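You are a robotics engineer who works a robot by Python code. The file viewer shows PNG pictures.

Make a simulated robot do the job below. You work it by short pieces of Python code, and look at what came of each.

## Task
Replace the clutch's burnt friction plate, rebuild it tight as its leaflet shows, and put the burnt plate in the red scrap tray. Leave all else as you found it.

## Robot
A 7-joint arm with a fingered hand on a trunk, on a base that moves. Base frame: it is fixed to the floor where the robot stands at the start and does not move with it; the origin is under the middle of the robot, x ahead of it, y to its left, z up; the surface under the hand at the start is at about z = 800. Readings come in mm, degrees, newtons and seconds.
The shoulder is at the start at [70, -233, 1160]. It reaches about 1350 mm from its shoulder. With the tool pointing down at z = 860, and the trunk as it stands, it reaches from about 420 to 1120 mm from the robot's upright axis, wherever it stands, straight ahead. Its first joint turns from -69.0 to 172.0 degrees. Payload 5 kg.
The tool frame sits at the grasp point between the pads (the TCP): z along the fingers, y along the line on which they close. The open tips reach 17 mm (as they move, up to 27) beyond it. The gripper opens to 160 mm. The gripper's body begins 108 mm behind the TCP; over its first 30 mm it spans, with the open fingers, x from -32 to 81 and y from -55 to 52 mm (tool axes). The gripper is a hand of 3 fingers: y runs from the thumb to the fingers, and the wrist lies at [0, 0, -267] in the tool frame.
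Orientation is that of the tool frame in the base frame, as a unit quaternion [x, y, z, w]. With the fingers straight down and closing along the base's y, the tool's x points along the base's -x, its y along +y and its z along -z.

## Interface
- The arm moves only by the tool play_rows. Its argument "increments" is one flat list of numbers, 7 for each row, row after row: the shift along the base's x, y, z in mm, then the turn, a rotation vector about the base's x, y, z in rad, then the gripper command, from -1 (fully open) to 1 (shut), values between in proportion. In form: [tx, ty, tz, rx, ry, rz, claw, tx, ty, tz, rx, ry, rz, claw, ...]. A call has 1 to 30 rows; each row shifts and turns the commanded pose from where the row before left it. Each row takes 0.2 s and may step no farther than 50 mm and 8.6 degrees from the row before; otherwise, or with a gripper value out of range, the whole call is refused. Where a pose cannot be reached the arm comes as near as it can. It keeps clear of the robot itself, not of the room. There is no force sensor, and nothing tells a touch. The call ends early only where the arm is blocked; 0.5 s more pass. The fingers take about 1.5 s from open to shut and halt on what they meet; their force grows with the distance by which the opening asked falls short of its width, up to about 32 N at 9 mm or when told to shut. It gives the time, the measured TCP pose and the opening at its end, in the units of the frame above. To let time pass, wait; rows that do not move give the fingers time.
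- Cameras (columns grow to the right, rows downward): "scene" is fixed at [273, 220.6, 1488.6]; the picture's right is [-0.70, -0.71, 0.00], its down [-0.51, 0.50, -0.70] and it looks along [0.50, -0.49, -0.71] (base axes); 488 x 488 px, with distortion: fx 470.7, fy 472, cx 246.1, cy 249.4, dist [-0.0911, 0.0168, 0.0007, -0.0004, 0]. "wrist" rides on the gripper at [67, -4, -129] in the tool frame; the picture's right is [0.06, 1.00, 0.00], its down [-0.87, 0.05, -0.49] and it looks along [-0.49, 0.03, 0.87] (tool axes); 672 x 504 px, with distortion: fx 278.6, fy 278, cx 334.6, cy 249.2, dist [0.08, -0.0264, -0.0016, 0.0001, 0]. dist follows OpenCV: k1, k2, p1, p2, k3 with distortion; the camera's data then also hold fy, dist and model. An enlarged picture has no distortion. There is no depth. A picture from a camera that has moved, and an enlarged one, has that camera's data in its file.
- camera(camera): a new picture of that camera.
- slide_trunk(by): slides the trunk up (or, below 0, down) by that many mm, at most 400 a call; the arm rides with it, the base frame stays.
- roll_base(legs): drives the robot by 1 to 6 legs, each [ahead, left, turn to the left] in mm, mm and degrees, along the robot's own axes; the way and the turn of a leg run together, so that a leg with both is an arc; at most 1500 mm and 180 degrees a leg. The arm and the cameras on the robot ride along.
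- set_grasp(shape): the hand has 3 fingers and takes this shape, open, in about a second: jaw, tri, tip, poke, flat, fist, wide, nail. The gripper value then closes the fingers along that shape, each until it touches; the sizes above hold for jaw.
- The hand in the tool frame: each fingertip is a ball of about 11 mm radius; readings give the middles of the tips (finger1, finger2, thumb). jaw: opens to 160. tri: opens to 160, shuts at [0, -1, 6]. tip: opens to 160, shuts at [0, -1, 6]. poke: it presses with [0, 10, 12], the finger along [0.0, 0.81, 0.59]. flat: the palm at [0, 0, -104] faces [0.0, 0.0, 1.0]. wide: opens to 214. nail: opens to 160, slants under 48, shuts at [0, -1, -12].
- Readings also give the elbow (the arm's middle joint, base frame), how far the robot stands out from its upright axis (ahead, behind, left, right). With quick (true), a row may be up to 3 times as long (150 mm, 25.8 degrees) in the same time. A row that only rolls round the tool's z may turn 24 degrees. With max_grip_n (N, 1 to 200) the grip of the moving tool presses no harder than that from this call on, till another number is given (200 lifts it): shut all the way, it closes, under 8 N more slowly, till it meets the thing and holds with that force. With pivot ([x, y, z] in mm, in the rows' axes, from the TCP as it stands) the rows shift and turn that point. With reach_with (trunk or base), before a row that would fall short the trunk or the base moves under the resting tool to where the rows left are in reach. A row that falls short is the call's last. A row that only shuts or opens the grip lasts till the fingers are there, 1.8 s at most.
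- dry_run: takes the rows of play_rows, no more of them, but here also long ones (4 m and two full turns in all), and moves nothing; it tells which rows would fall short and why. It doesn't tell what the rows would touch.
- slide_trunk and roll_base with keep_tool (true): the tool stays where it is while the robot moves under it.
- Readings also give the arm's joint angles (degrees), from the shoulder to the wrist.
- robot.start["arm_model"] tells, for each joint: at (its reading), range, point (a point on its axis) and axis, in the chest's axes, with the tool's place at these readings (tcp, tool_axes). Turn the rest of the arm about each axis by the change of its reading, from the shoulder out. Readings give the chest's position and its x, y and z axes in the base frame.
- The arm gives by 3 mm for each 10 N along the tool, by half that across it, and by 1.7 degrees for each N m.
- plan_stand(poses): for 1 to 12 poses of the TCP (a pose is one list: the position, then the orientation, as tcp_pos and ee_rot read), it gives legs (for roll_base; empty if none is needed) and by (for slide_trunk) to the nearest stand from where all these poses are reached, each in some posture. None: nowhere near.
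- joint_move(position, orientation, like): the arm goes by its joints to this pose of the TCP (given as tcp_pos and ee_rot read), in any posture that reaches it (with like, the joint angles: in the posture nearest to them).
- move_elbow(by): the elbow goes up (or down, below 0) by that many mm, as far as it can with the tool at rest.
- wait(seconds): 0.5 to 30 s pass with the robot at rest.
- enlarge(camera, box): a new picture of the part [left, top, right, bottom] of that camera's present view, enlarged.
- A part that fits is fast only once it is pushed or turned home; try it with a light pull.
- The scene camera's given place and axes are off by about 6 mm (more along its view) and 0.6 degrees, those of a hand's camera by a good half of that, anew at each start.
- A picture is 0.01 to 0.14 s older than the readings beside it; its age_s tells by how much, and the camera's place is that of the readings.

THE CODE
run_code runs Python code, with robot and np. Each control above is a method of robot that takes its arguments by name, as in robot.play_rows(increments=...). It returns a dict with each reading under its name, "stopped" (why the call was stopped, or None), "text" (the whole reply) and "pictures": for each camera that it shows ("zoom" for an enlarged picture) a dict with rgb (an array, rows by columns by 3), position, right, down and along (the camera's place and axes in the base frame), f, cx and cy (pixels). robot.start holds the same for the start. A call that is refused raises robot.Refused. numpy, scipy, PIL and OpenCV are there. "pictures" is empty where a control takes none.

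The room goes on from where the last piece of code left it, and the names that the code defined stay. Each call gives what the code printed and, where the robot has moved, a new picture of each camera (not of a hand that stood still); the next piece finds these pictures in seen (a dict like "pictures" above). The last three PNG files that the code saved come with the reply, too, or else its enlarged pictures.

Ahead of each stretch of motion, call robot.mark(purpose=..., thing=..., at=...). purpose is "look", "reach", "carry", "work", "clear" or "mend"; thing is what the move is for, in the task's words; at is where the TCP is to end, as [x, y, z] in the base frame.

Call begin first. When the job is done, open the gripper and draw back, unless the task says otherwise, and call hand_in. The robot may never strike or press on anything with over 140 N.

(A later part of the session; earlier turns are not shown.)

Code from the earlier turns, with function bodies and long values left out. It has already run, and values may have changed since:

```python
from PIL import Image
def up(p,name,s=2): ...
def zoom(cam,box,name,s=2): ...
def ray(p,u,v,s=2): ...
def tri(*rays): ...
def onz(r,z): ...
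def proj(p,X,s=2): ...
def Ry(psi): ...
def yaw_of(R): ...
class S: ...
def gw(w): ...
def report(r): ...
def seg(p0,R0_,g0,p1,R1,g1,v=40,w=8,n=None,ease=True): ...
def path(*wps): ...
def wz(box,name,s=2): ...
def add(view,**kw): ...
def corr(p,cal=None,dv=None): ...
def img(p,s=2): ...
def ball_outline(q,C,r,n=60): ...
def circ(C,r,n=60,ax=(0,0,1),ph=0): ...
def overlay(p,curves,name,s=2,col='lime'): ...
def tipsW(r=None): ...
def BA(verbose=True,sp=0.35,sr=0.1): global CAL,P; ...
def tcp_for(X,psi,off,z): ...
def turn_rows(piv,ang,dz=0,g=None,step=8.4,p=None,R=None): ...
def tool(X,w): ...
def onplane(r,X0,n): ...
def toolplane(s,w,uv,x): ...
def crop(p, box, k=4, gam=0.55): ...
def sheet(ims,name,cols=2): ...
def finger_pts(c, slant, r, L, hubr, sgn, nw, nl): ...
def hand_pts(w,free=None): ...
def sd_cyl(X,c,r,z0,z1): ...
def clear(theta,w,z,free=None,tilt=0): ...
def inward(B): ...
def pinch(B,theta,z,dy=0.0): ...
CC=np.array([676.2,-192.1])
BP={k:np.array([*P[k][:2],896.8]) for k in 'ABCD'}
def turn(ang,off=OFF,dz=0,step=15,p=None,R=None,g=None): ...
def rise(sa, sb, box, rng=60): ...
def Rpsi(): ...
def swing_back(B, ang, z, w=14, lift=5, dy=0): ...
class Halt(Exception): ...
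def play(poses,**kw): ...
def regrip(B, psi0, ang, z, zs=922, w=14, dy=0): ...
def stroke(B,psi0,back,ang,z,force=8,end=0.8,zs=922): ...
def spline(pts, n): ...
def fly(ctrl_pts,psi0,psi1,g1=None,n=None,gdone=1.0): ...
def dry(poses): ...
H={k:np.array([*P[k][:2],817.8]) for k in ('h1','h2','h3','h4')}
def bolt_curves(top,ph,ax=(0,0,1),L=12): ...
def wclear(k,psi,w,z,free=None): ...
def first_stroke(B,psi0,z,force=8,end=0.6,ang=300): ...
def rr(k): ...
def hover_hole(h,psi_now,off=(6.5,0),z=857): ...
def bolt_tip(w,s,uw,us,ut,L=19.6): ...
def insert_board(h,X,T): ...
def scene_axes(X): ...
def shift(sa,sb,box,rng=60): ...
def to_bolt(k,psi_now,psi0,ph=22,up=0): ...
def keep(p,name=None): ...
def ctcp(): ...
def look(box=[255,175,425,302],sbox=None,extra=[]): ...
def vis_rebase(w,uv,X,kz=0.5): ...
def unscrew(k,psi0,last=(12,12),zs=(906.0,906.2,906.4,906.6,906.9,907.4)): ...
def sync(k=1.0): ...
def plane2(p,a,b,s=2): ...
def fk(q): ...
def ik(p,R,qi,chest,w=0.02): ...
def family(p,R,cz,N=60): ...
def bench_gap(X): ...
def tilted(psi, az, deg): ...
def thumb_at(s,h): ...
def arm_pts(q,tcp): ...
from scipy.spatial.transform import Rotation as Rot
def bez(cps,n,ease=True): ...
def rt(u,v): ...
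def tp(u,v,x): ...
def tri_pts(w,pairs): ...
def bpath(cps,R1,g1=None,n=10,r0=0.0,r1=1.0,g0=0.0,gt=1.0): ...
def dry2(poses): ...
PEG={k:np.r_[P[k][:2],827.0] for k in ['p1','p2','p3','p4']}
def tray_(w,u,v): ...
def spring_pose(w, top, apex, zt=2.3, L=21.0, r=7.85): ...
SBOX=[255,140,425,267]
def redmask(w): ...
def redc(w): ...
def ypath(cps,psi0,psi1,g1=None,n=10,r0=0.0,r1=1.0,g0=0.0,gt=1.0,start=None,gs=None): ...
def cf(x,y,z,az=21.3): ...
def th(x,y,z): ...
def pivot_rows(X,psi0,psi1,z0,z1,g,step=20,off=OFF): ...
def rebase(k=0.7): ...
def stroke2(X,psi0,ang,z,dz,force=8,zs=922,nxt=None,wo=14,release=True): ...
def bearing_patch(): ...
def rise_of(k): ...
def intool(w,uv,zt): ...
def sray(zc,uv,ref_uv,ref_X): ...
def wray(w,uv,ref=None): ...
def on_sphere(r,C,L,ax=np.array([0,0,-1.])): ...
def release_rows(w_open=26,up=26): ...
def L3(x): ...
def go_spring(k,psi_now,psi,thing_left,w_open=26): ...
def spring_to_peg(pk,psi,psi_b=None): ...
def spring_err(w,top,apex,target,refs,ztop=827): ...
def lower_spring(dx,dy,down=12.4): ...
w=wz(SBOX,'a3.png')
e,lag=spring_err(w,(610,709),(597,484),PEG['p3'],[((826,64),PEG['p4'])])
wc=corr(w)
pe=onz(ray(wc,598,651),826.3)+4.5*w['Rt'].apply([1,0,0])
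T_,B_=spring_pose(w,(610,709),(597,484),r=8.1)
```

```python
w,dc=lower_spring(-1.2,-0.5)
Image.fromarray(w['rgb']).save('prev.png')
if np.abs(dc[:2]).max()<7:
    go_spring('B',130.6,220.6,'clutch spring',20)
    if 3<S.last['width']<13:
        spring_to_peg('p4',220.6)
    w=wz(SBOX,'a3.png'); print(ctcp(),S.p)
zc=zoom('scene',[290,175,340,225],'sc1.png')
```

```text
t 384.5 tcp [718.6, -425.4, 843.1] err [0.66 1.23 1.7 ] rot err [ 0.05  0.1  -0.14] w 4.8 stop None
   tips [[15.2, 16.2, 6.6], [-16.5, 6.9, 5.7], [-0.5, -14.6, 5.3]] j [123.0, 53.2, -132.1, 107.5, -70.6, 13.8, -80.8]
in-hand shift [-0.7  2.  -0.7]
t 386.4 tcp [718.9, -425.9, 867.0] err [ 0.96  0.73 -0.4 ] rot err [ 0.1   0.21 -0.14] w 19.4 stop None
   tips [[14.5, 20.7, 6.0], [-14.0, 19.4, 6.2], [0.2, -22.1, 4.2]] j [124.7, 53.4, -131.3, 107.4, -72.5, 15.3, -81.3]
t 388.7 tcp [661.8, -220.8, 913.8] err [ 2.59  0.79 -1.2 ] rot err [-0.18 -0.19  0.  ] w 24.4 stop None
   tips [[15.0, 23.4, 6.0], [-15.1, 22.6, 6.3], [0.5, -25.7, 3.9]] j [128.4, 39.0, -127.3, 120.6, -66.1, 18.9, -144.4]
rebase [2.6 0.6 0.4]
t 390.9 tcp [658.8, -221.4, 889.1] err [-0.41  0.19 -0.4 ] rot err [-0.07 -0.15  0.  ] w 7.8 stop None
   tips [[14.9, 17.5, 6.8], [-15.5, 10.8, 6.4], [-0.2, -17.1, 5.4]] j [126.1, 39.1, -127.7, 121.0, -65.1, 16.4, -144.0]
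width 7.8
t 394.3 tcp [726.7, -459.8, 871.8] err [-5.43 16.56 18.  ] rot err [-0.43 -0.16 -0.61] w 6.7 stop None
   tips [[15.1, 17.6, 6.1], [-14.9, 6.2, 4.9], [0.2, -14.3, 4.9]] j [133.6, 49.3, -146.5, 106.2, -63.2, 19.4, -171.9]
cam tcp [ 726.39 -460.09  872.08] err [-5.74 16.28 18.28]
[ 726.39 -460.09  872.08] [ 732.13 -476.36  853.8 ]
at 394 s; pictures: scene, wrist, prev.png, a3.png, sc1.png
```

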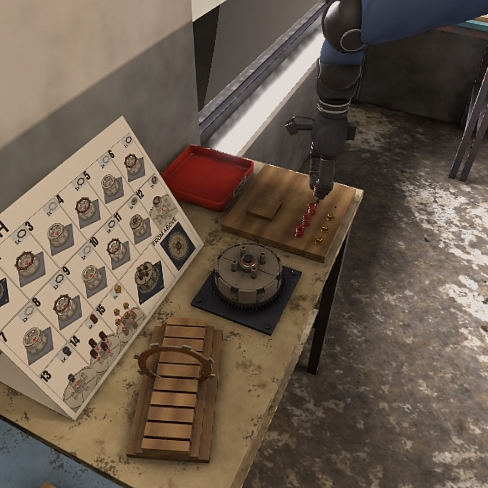

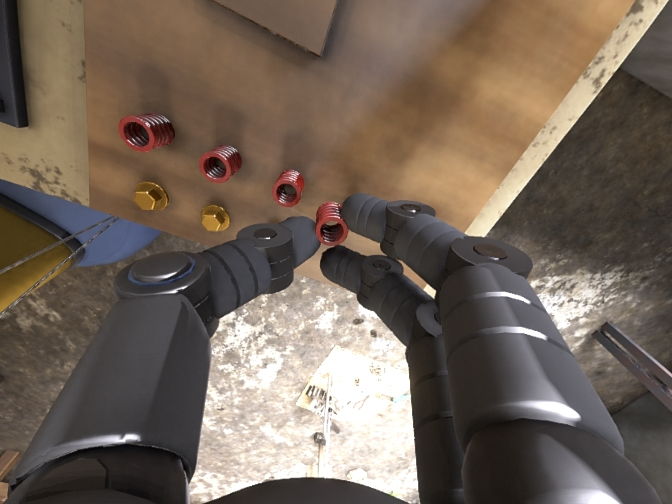

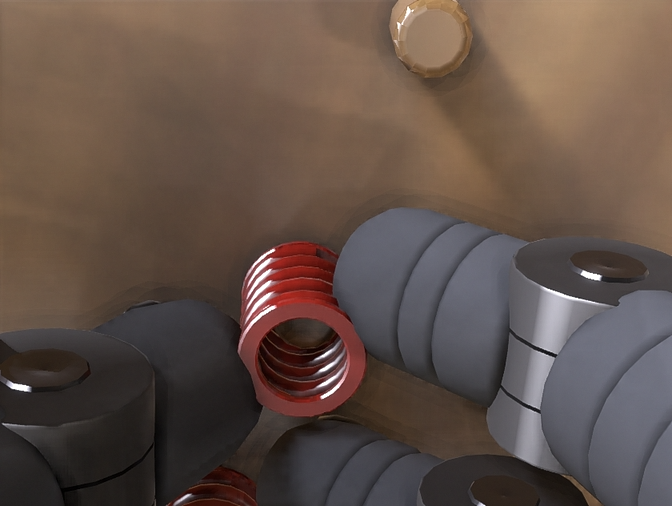

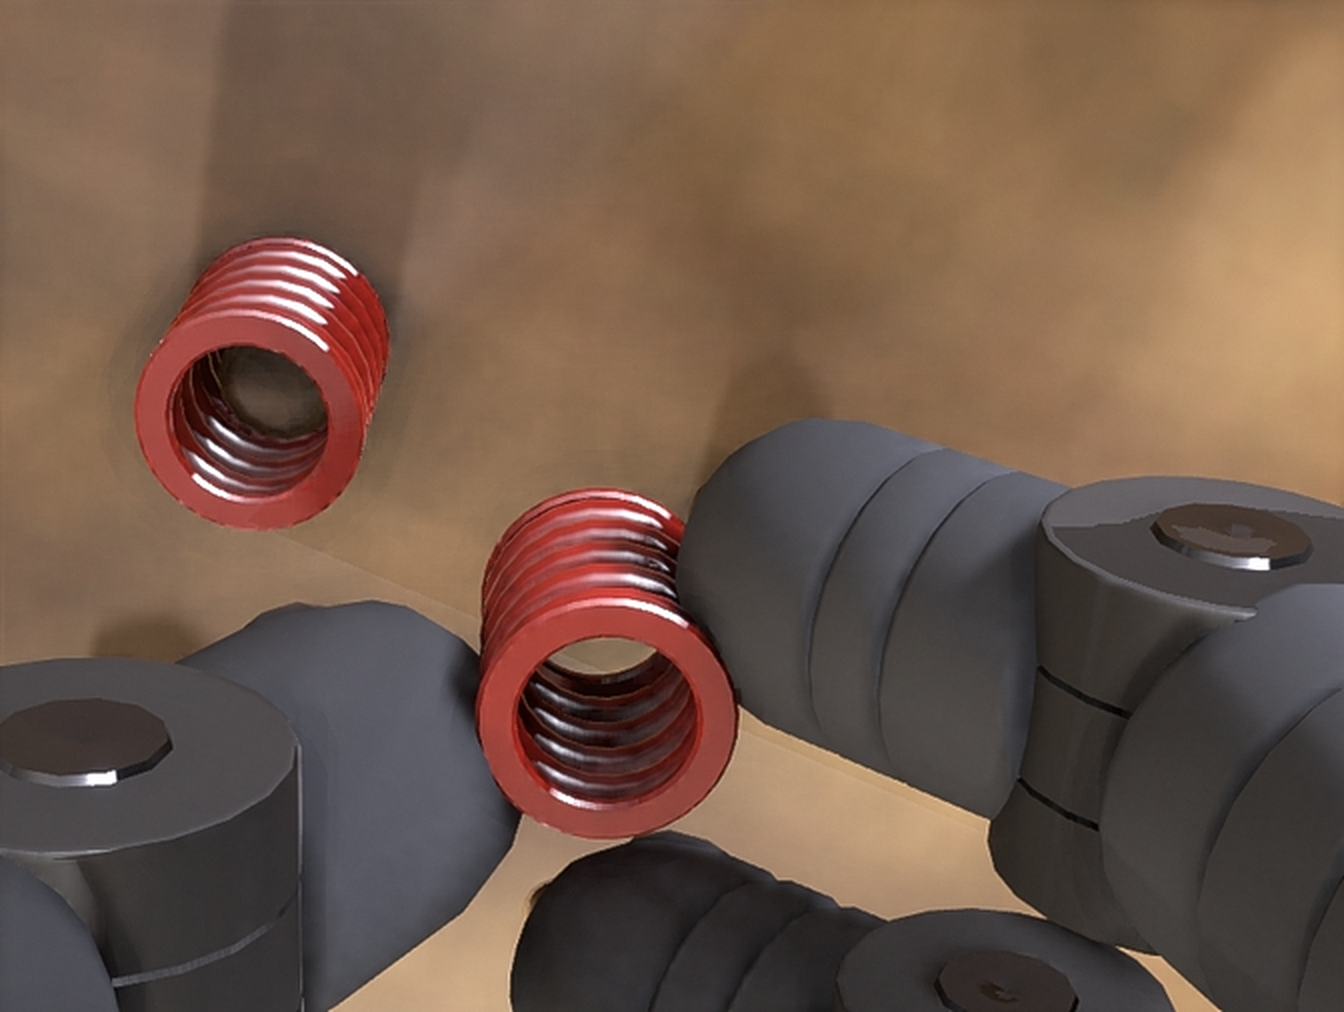

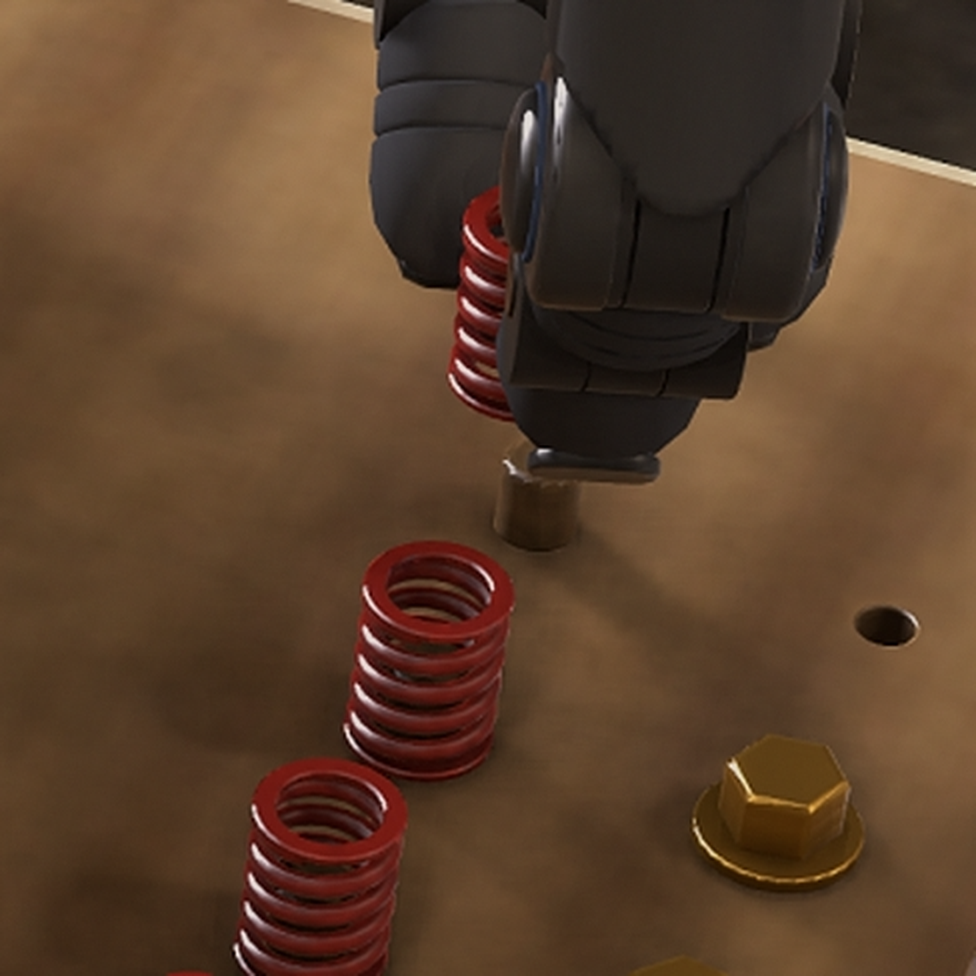

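```python
_play0=play
class Short(Exception): pass
def play(poses,**kw):
    r=None
    for i in range(0,len(poses),30):
        r=_play0(poses[i:i+30],**kw)
        if 'out of reach' in S.last['text']:
            S.p=np.array(S.last['tcp_pos'],float); S.R=Rot.from_quat(S.last['ee_rot'])
            raise Short([l for l in S.last['text'].split('\n') if 'out of reach' in l][0])
    return r
S.p=w['tcp'].copy(); S.R=w['Rt']
T_,B_=spring_pose(w,(608,720),(597,487),r=8.1); print(T_,B_)
goal=PEG['p4']+[0,0,3.5]-Ry(210).apply([B_[0]-0.6,B_[1],23.3])
ps=bpath([goal+[0,2,14],goal],Ry(210),n=4,r1=0.7)
dry(ps)
play(ps)
w=wz(SBOX,'a3.png'); print(ctcp(),S.p)
zc=zoom('scene',[290,175,340,225],'sc1.png')
```

```text
[6.27 2.22 2.3 ] [ 6.29  0.78 23.3 ]
every row is in reach
fingertips at the last pose, as now bent (base frame): [[754.0, -483.0, 848.0], [723.0, -489.0, 850.0], [725.0, -462.0, 850.0]]
t 395.6 tcp [731.9, -474.8, 853.0] err [-0.68 -1.21 -0.8 ] rot err [-0.03  0.11  0.02] w 6.7 stop None
   tips [[15.1, 17.6, 6.1], [-14.9, 6.2, 4.9], [0.2, -14.3, 4.9]] j [126.6, 53.9, -136.7, 103.4, -70.1, 16.1, -166.1]
cam tcp [ 733.59 -474.57  853.92] err [ 1.   -0.99  0.12]
[ 733.59 -474.57  853.92] [ 732.58 -473.59  853.8 ]
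at 396 s; pictures: scene, wrist, a3.png, sc1.png
```

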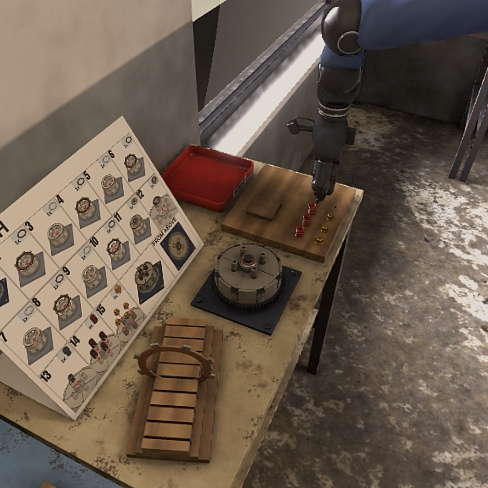

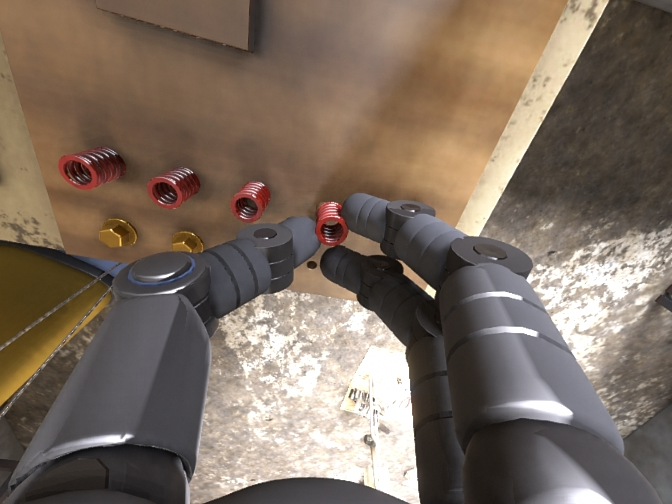

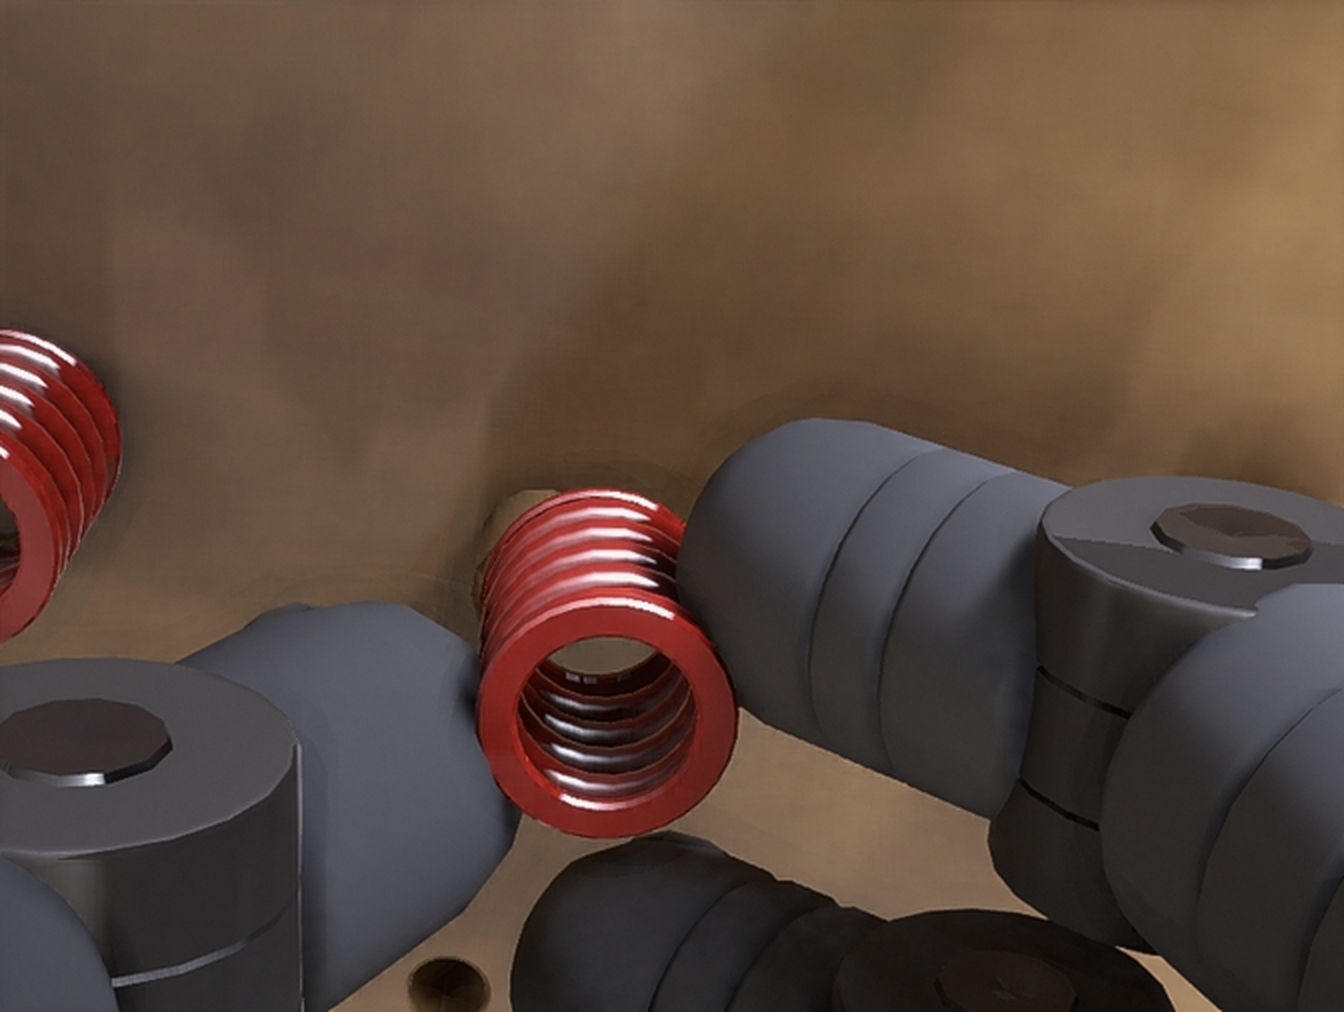

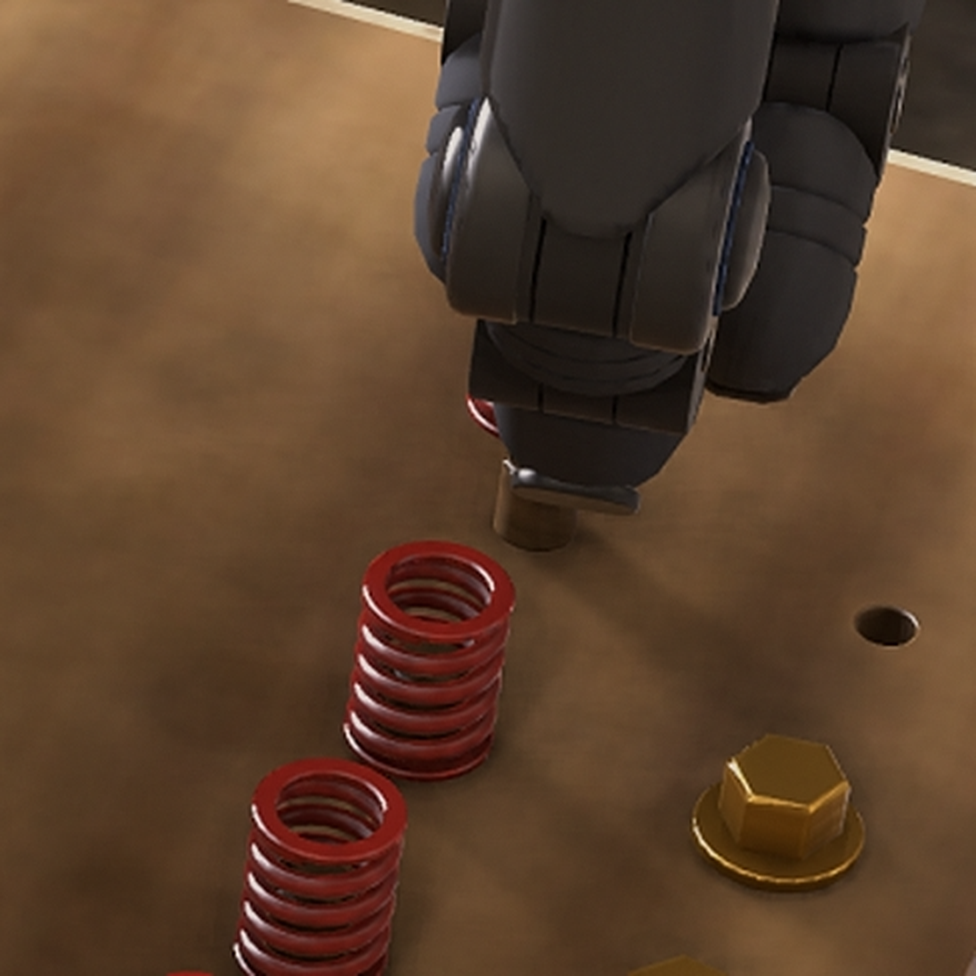

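```python
e,lag=spring_err(w,(608,719),(597,487),PEG['p4'],[((449,985),H['h4'])])
print(w['Rt'].inv().apply(e))
wc=corr(w); pe=onz(ray(wc,535,489),817.8)-4.5*w['Rt'].apply([1,0,0]); print('peg by base',pe-PEG['p4'])
T_,B_=spring_pose(w,(608,719),(597,487),r=8.1); print(w['Rt'].inv().apply(w['tcp']+w['Rt'].apply(B_)-pe))
```

```text
top [6.3 2.2 2.3] bottom [ 6.3  0.8 23.3] residual [-0.8  1.6  0. ] err [ 2.3 -2.3  3.6] lag [ 1.8 -2.6  0.1]
[ 0.82  3.11 -3.61]
peg by base [-2.2   2.64 -9.19]
[  1.49   4.72 -12.81]
at 396 s; pictures: none, as the robot has not moved
```

```python
p0=S.p.copy(); d=S.R.apply([-0.6,-4.3,0])
play([(p0+d*0.6+[0,0,-0.5],S.R,1.0),(p0+d+[0,0,-1.0],S.R,1.0)])
w=wz(SBOX,'a3.png'); print(ctcp(),S.p)
```

```text
t 396.4 tcp [730.9, -471.5, 854.0] err [ 0.99 -1.34  1.2 ] rot err [-0.03  0.11  0.02] w 6.7 stop None
   tips [[15.1, 17.6, 6.1], [-14.9, 6.2, 4.9], [0.2, -14.3, 4.9]] j [126.6, 54.0, -136.7, 104.0, -70.0, 15.8, -165.6]
cam tcp [ 730.9  -471.35  852.01] err [ 0.99 -1.19 -0.79]
[ 730.9  -471.35  852.01] [ 729.91 -470.16  852.8 ]
at 396 s; pictures: scene, wrist, a3.png
```

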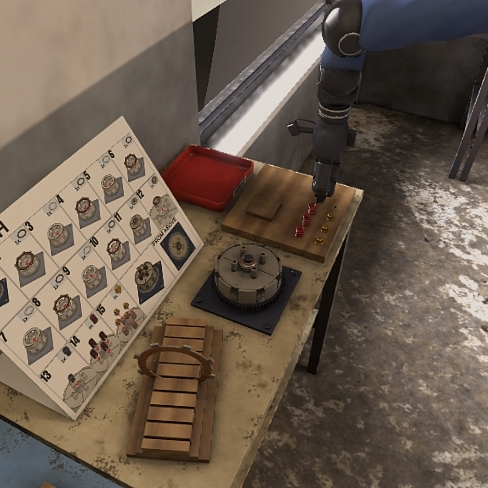

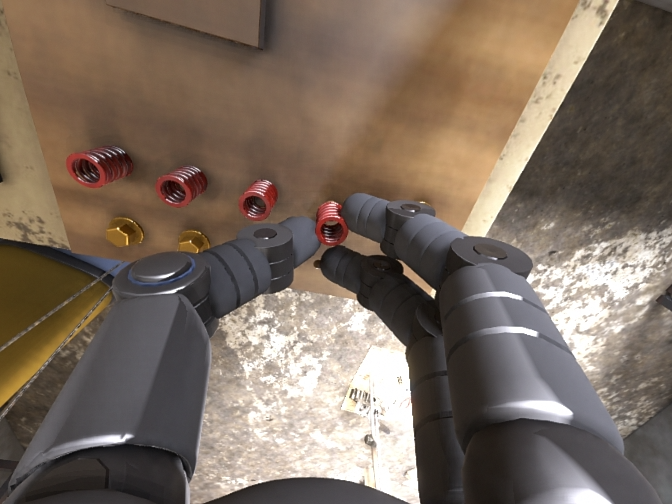

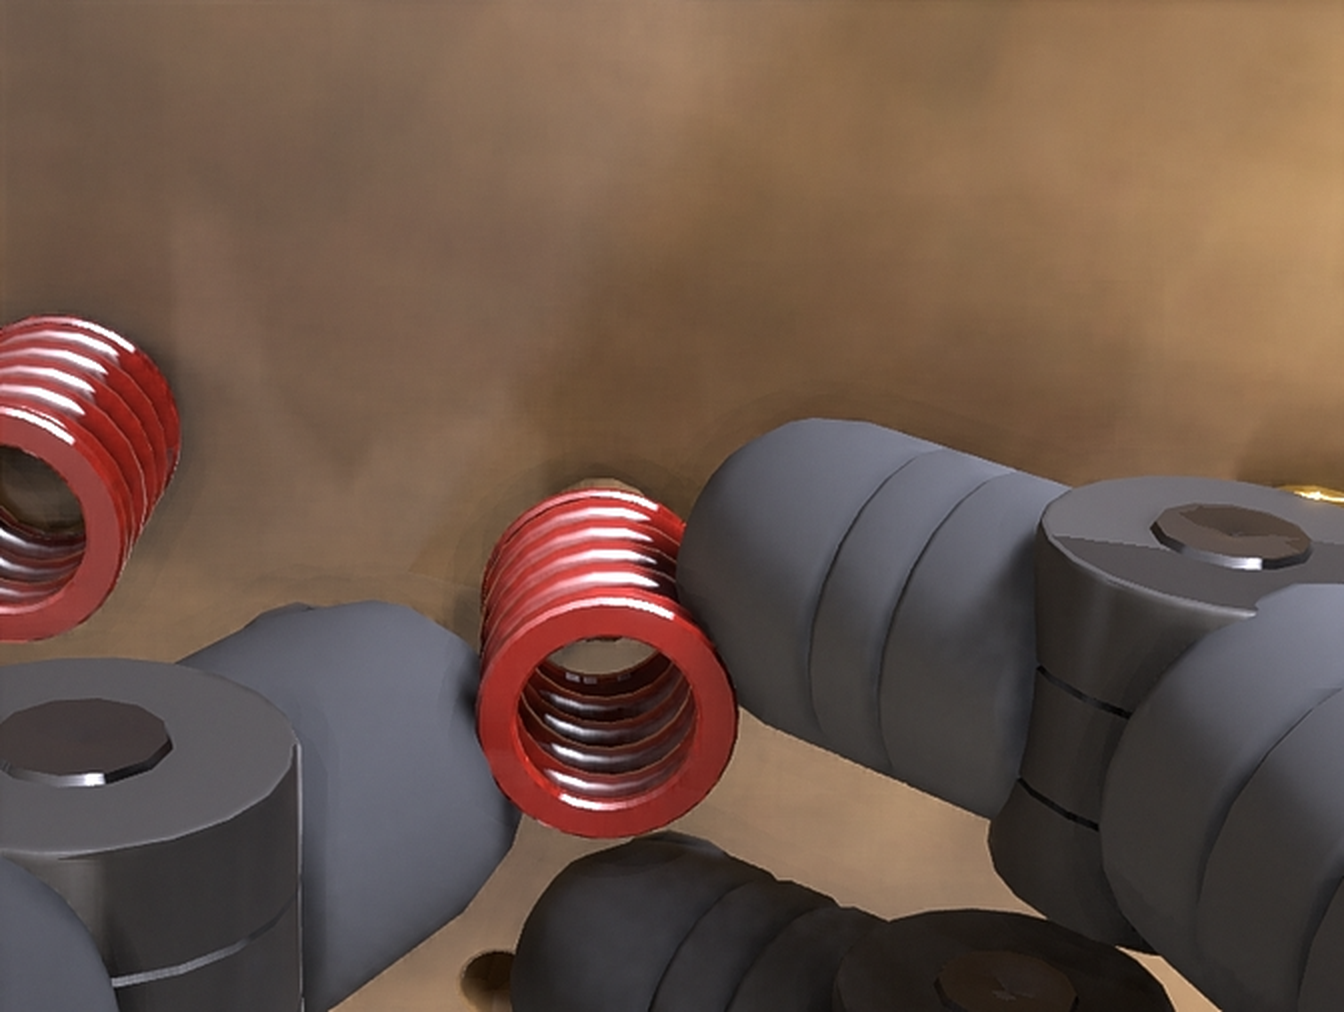

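```python
w,dc=lower_spring(0.6,0.0,11.3)
zc=zoom('scene',[280,175,340,235],'sc1.png')
z2=zoom('scene',[215,232,285,302],'sc2.png')
```

```text
t 397.8 tcp [730.6, -470.1, 841.2] err [ 0.17 -0.24 -0.3 ] rot err [-0.06  0.22  0.02] w 6.8 stop None
   tips [[15.6, 16.0, 6.6], [-14.9, 6.2, 4.9], [0.2, -14.3, 4.9]] j [125.5, 53.9, -136.6, 103.9, -69.3, 15.2, -165.5]
in-hand shift [ -1.1   3.7 -10. ]
at 398 s; pictures: scene, wrist, a3.png, sc1.png, sc2.png
```

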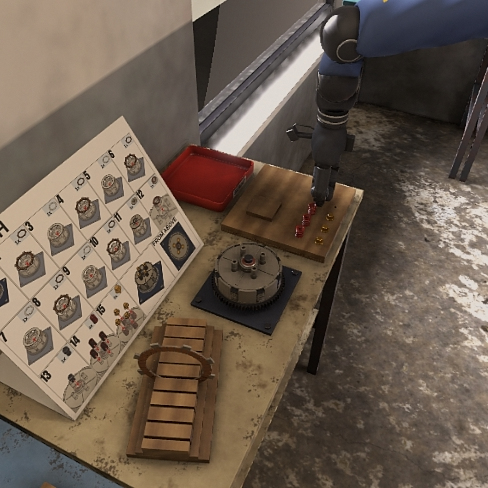

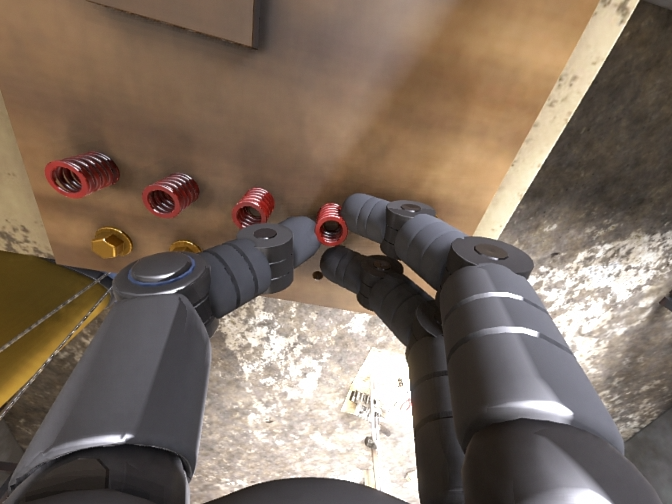

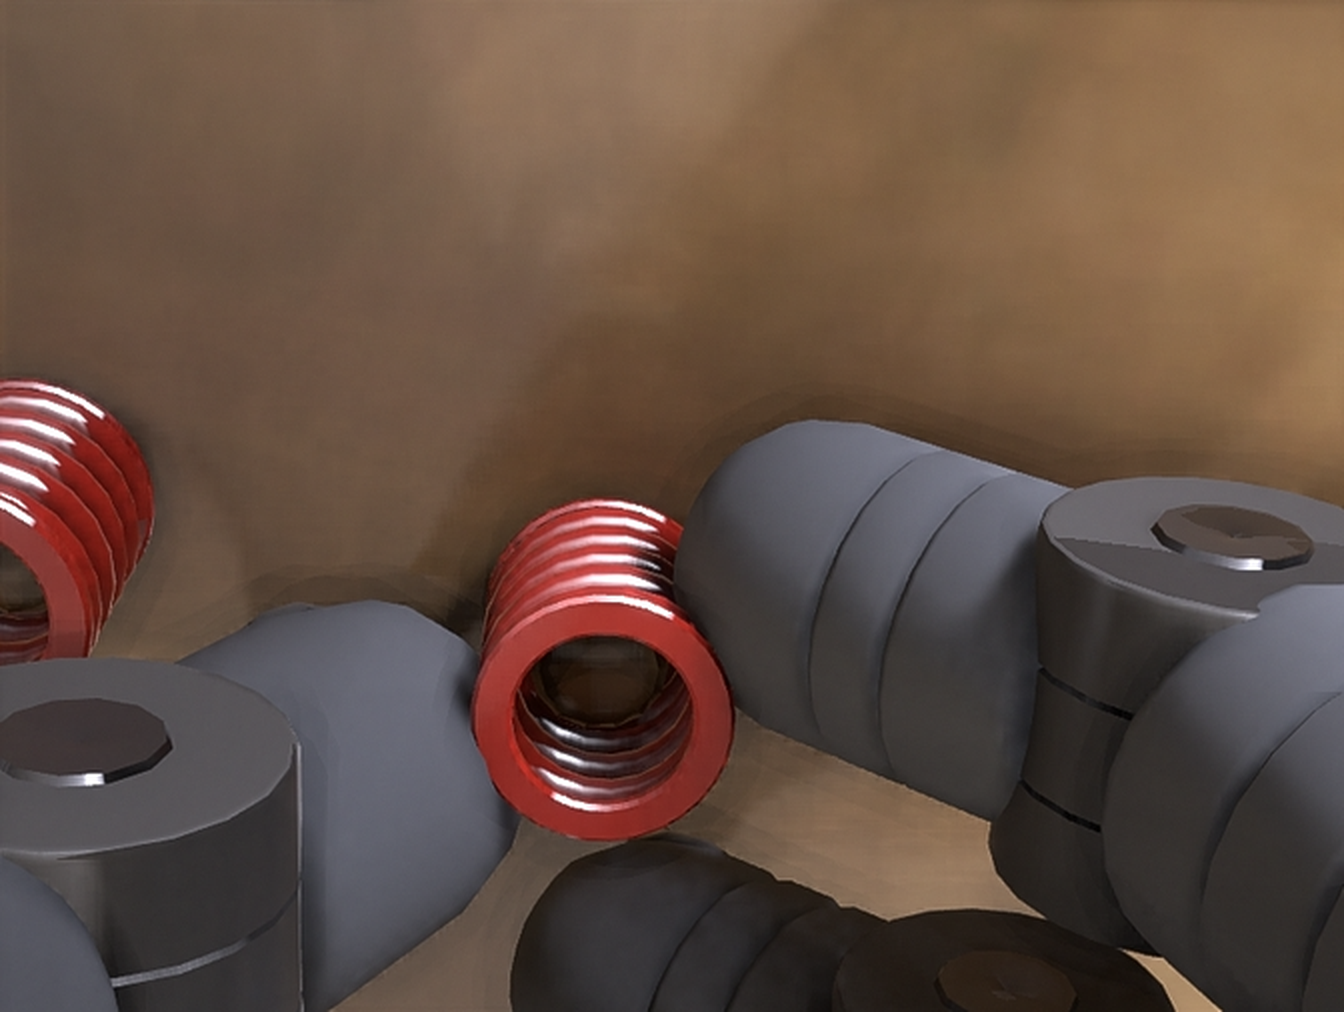

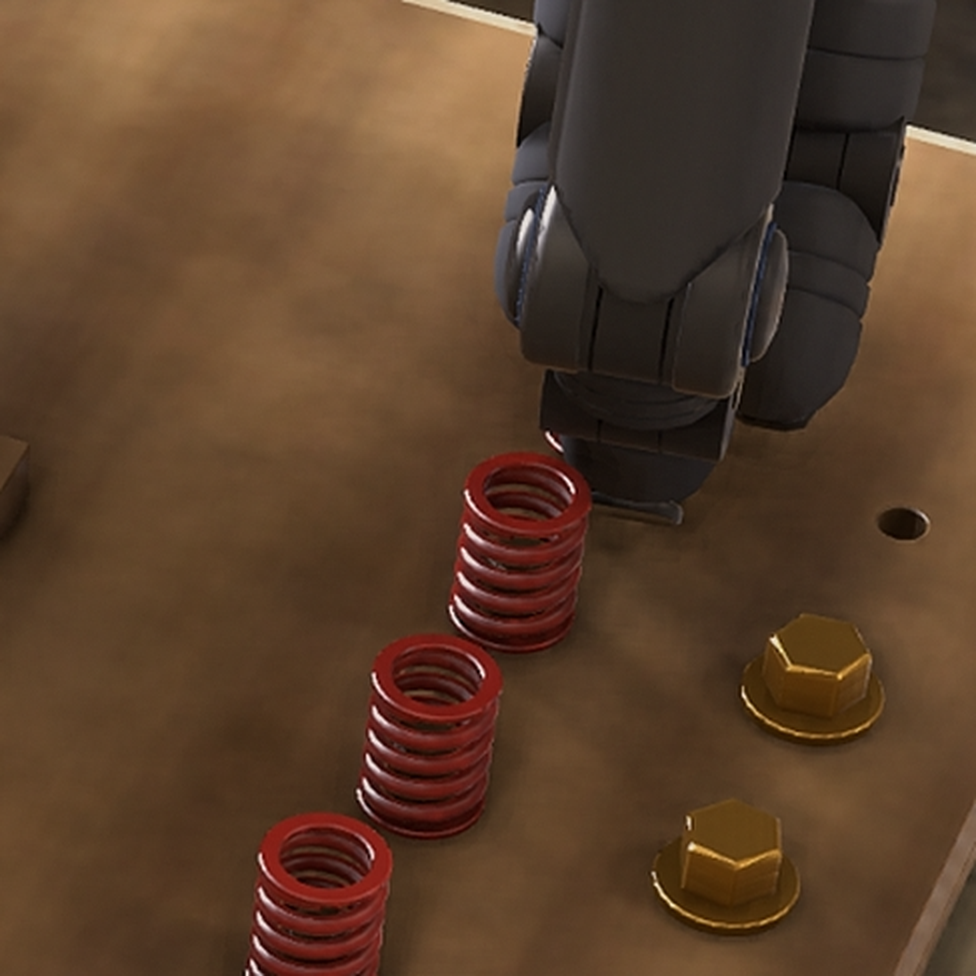

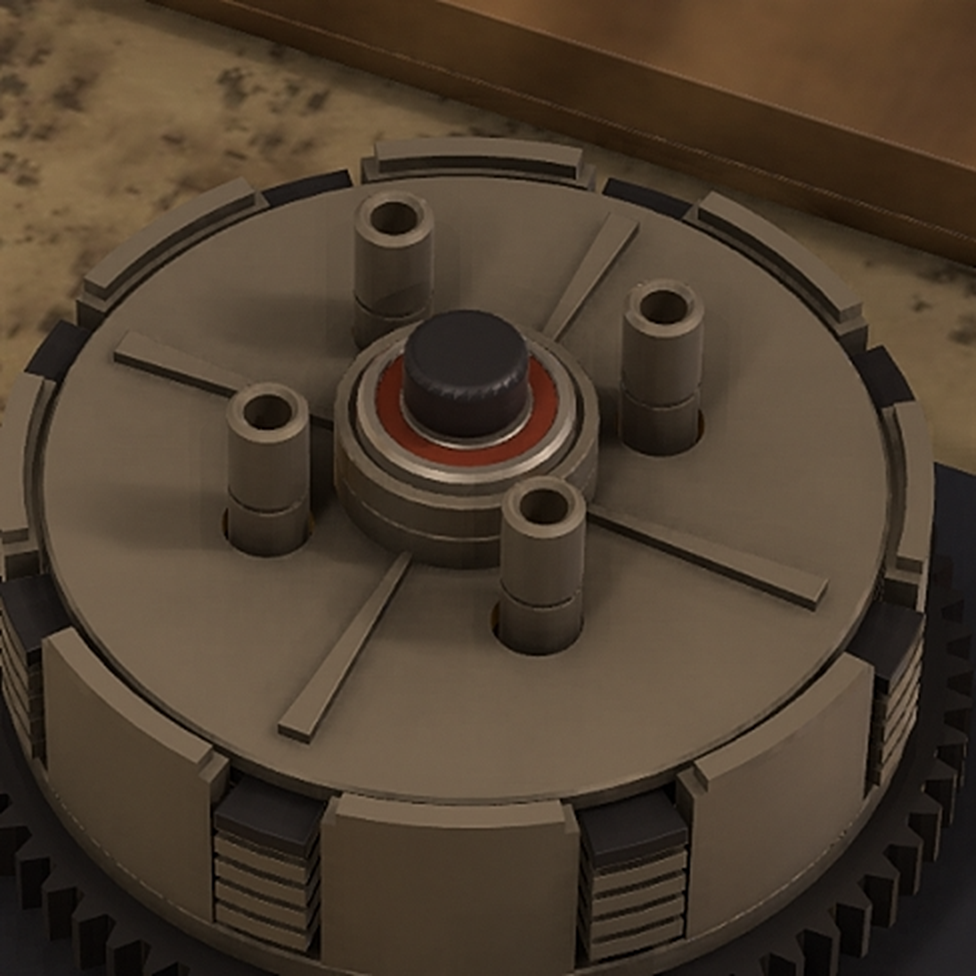

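```python
robot.mark(purpose='clear',thing='clutch spring',at=L3(S.p+[0,0,26]))
play(release_rows(19))
PSP=175.6; OFFP=np.array([8.3,0.])
hv=tcp_for(CC,PSP,OFFP,925) if len(CC)==3 else tcp_for(np.r_[CC,0],PSP,OFFP,925)
robot.mark(purpose='reach',thing='pressure plate',at=L3(np.r_[hv[:2],867]))
play(ypath([S.p+np.array([0,10,70]),hv+np.array([0,-50,25]),hv],210,PSP,gw(60),n=10,r1=0.7,g0=0.2),quick=True)
r=robot.set_grasp(shape='nail'); S.last=r; S.g=-1.0
print(r['fingertips'],r['tcp_pos'])
w=wz([215,100,455,280],'a3.png'); print(ctcp(),S.p)
overlay(w,[circ(np.r_[BP[k][:2],887],4.9) for k in 'ABCD']+[circ(np.r_[CC[:2],877],17.5),circ(np.r_[CC[:2],865],54)],'a3.png')
```

```text
t 399.5 tcp [730.6, -470.4, 867.3] err [ 0.17 -0.54 -0.2 ] rot err [-0.03  0.11  0.02] w 17.9 stop None
   tips [[14.9, 20.4, 5.9], [-15.3, 20.2, 5.7], [-0.7, -20.7, 4.6]] j [127.4, 54.1, -135.9, 104.0, -71.3, 16.5, -165.8]
t 402.0 tcp [668.6, -193.8, 926.0] err [ 0.68 -2.34  1.  ] rot err [-0.11  0.12 -0.19] w 58.2 stop None
   tips [[15.3, 39.8, 5.7], [-14.5, 40.5, 5.8], [-0.5, -41.8, 5.1]] j [124.6, 38.0, -120.5, 118.8, -70.6, 19.4, -98.4]
[[15.2, 90.9, 7.3], [-15.7, 88.8, 7.1], [1.0, -90.9, 6.1]] [669.1, -191.5, 925.0]
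cam tcp [ 669.35 -193.54  925.33] err [ 1.42 -2.08  0.33]
[ 669.35 -193.54  925.33] [ 667.92 -191.46  925.  ]
at 403 s; pictures: scene, wrist, a3.png
```

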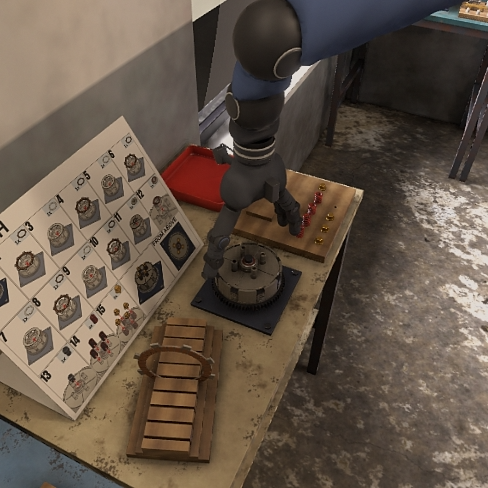

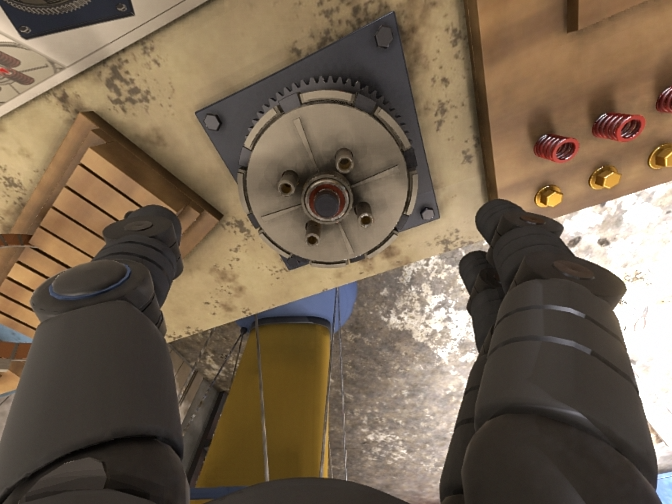

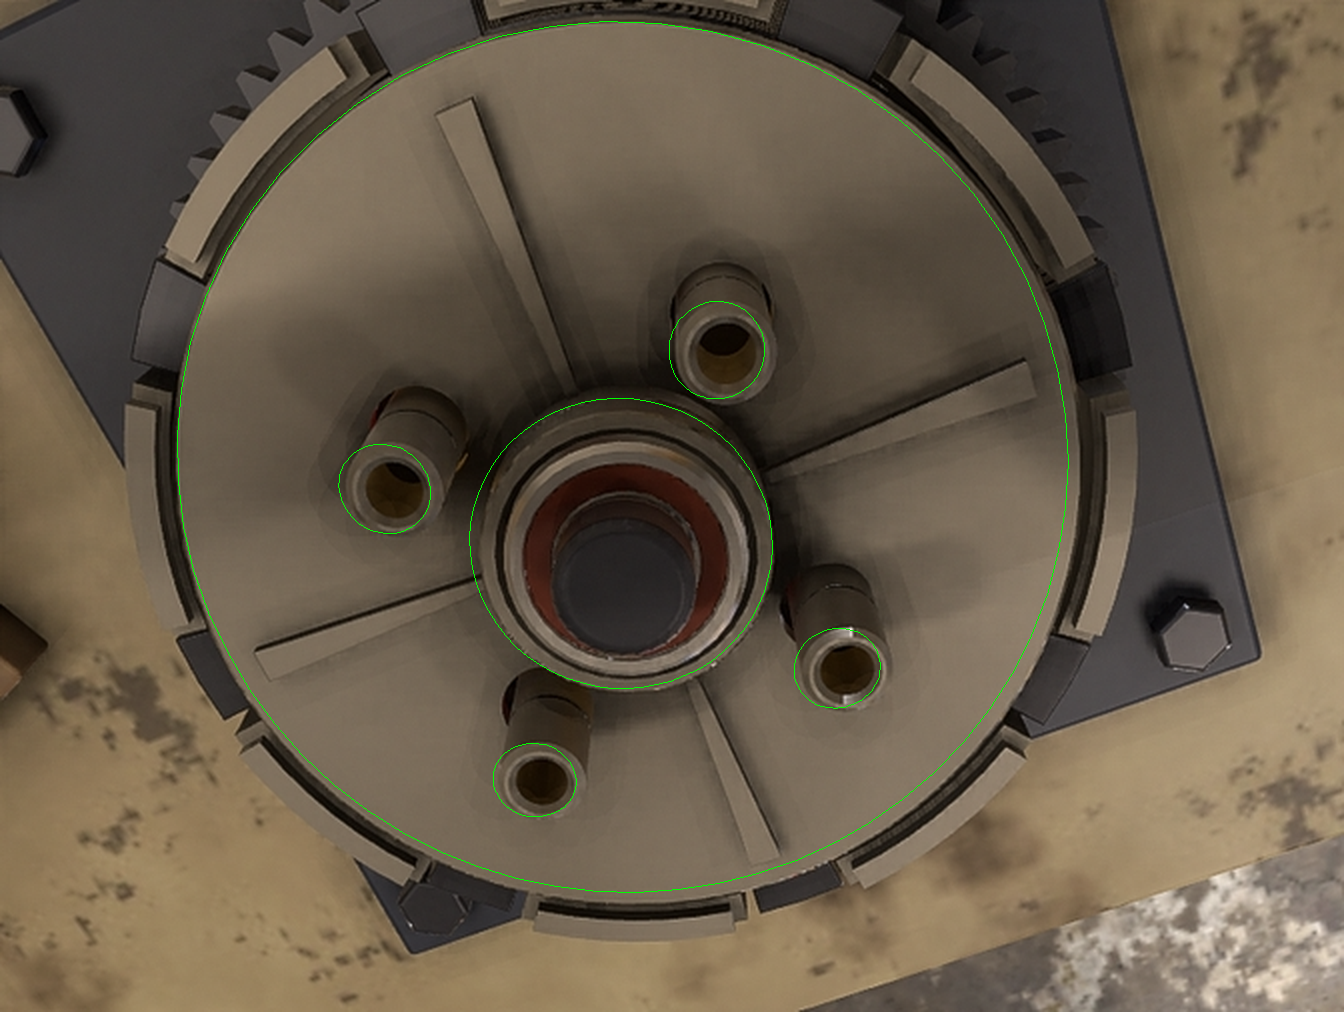

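```python
def vis(w,px,z=887.0,extra=[],kz=1.0):
    prs=[(uv,np.r_[BP[k][:2],z]) for k,uv in px.items()]+extra
    dv,res=tri_pts(corr(w),prs); 
    if kz!=1.0:
        wc=corr(w); dz=dv[2]*kz; dv=np.mean([np.array(X)-onz(ray(wc,*uv),X[2]-dz) for uv,X in prs],axis=0)
    t=w['tcp']+dv; print('dv',np.round(dv,2),'res',res,'true tcp',np.round(t,1),'vs cmd',np.round(t-S.p,1)); return t
t=vis(w,{'A':(725,353),'C':(394,489),'B':(846,668),'D':(541,779)})
S.p=0.8*t+0.2*S.p
CC3=np.r_[CC[:2],0.]
tp_=lambda z: tcp_for(CC3,PSP,OFFP,z)
g=gw(46)
rows=[(tp_(zz),S.R,gg) for zz,gg in [(924,-0.6),(922,-0.2),(920,0.2),(917,g),(912,g),(905,g),(897,g),(892,g)]]
play(rows)
w=wz([235,140,435,290],'a3.png'); print(ctcp(),S.p)
overlay(w,[circ(np.r_[BP[k][:2],887],4.9) for k in 'ABCD']+[circ(np.r_[CC[:2],877],17.5)],'a3.png')
```

```text
dv [0.17 0.88 0.49] res [np.float64(0.17), np.float64(0.05), np.float64(0.19), np.float64(0.18)] true tcp [ 669.5 -192.7  925.8] vs cmd [ 1.6 -1.2  0.8]
t 405.0 tcp [667.3, -191.5, 892.2] err [-0.62 -0.04  0.2 ] rot err [-0.11  0.12 -0.07] w 52.2 stop None
   tips [[15.2, 34.3, -10.6], [-14.9, 34.8, -11.1], [-0.1, -35.7, -10.0]] j [121.8, 37.9, -121.0, 119.2, -69.3, 16.4, -97.9]
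cam tcp [ 668.13 -191.32  893.64] err [0.2  0.14 1.64]
[ 668.13 -191.32  893.64] [ 667.92 -191.46  892.  ]
at 405 s; pictures: scene, wrist, a3.png
```

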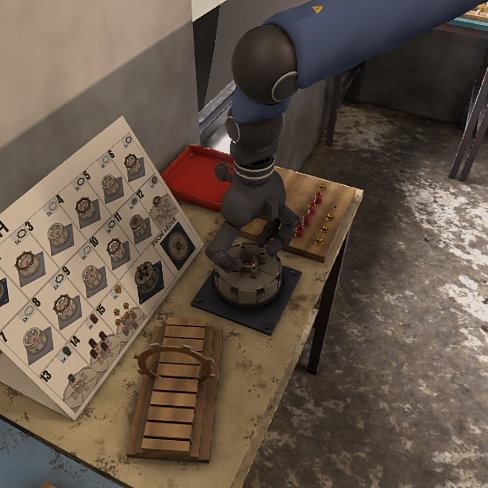

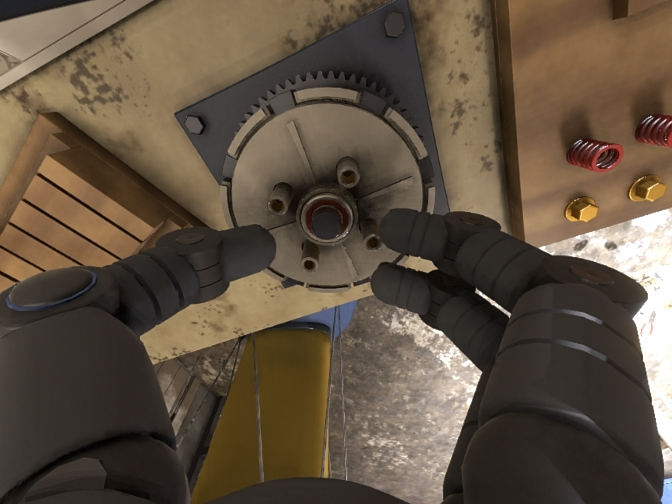

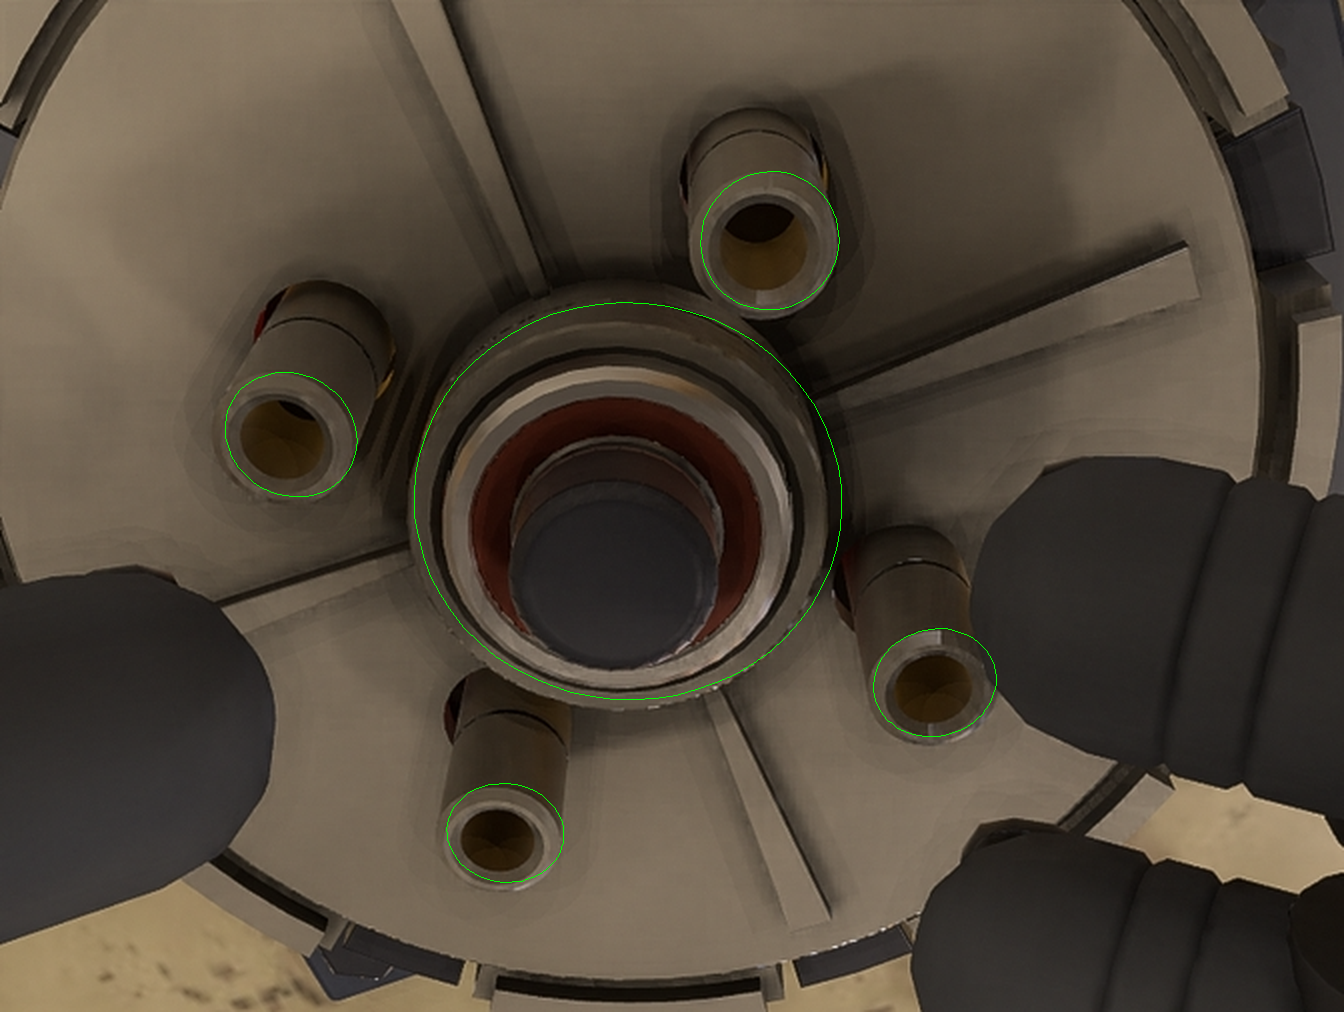

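```python
t=vis(w,{'A':(764,248),'C':(284,440),'B':(933,690),'D':(499,840)})
for k in 'ABCD': print(k,np.round(w['Rt'].inv().apply(np.r_[BP[k][:2],887]-t),1))
print('boss',np.round(w['Rt'].inv().apply(np.r_[CC[:2],877]-t),1), intool(w,(618,512),t[2]-877))
def tangent_x(w,uv,y,z,r):
    # x of a ball centre (at y,z) of radius r that this ray touches: both solutions
    wc=corr(w); o,d=ray(wc,*uv); o=w['Rt'].inv().apply(o-w['tcp']); d=w['Rt'].inv().apply(d)
    n=np.array([d[2],0,-d[0]]); n/=np.linalg.norm(n)
    x0=o[0]+d[0]*(z-o[2])/d[2]
    return x0, n[0]
for nm,a,b,z in (('f1',(1100,456),(1130,760),-10.6),('thumb',(130,567),(150,885),-11)):
    (xa,c),(xb,c2)=tangent_x(w,a,0,z,10),tangent_x(w,b,0,z,10)
    r_=(xa-xb)/(1/c+1/c2); print(nm,'x',xa-r_/c,'r',r_)
xa,c=tangent_x(w,(1050,830),0,-11,10); print('f2 x',xa-9.9/c)
```

```text
dv [ 0.04 -0.4  -0.98] res [np.float64(0.13), np.float64(0.08), np.float64(0.13), np.float64(0.09)] true tcp [ 668.2 -191.7  892.7] vs cmd [ 0.2 -0.3  0.7]
A [33.5  8.8  5.6]
B [-1.1 24.9  5.7]
C [ 17.  -25.7   5.6]
D [-17.4  -9.2   5.7]
boss [ 8.  -0.3 15.7] [ 8.5  -0.72 15.66]
f1 x 14.497299860178588 r 10.23796635525046
thumb x 1.5614004278840188 r 11.113044050404831
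f2 x -14.897621679606662
at 405 s; pictures: none, as the robot has not moved
```

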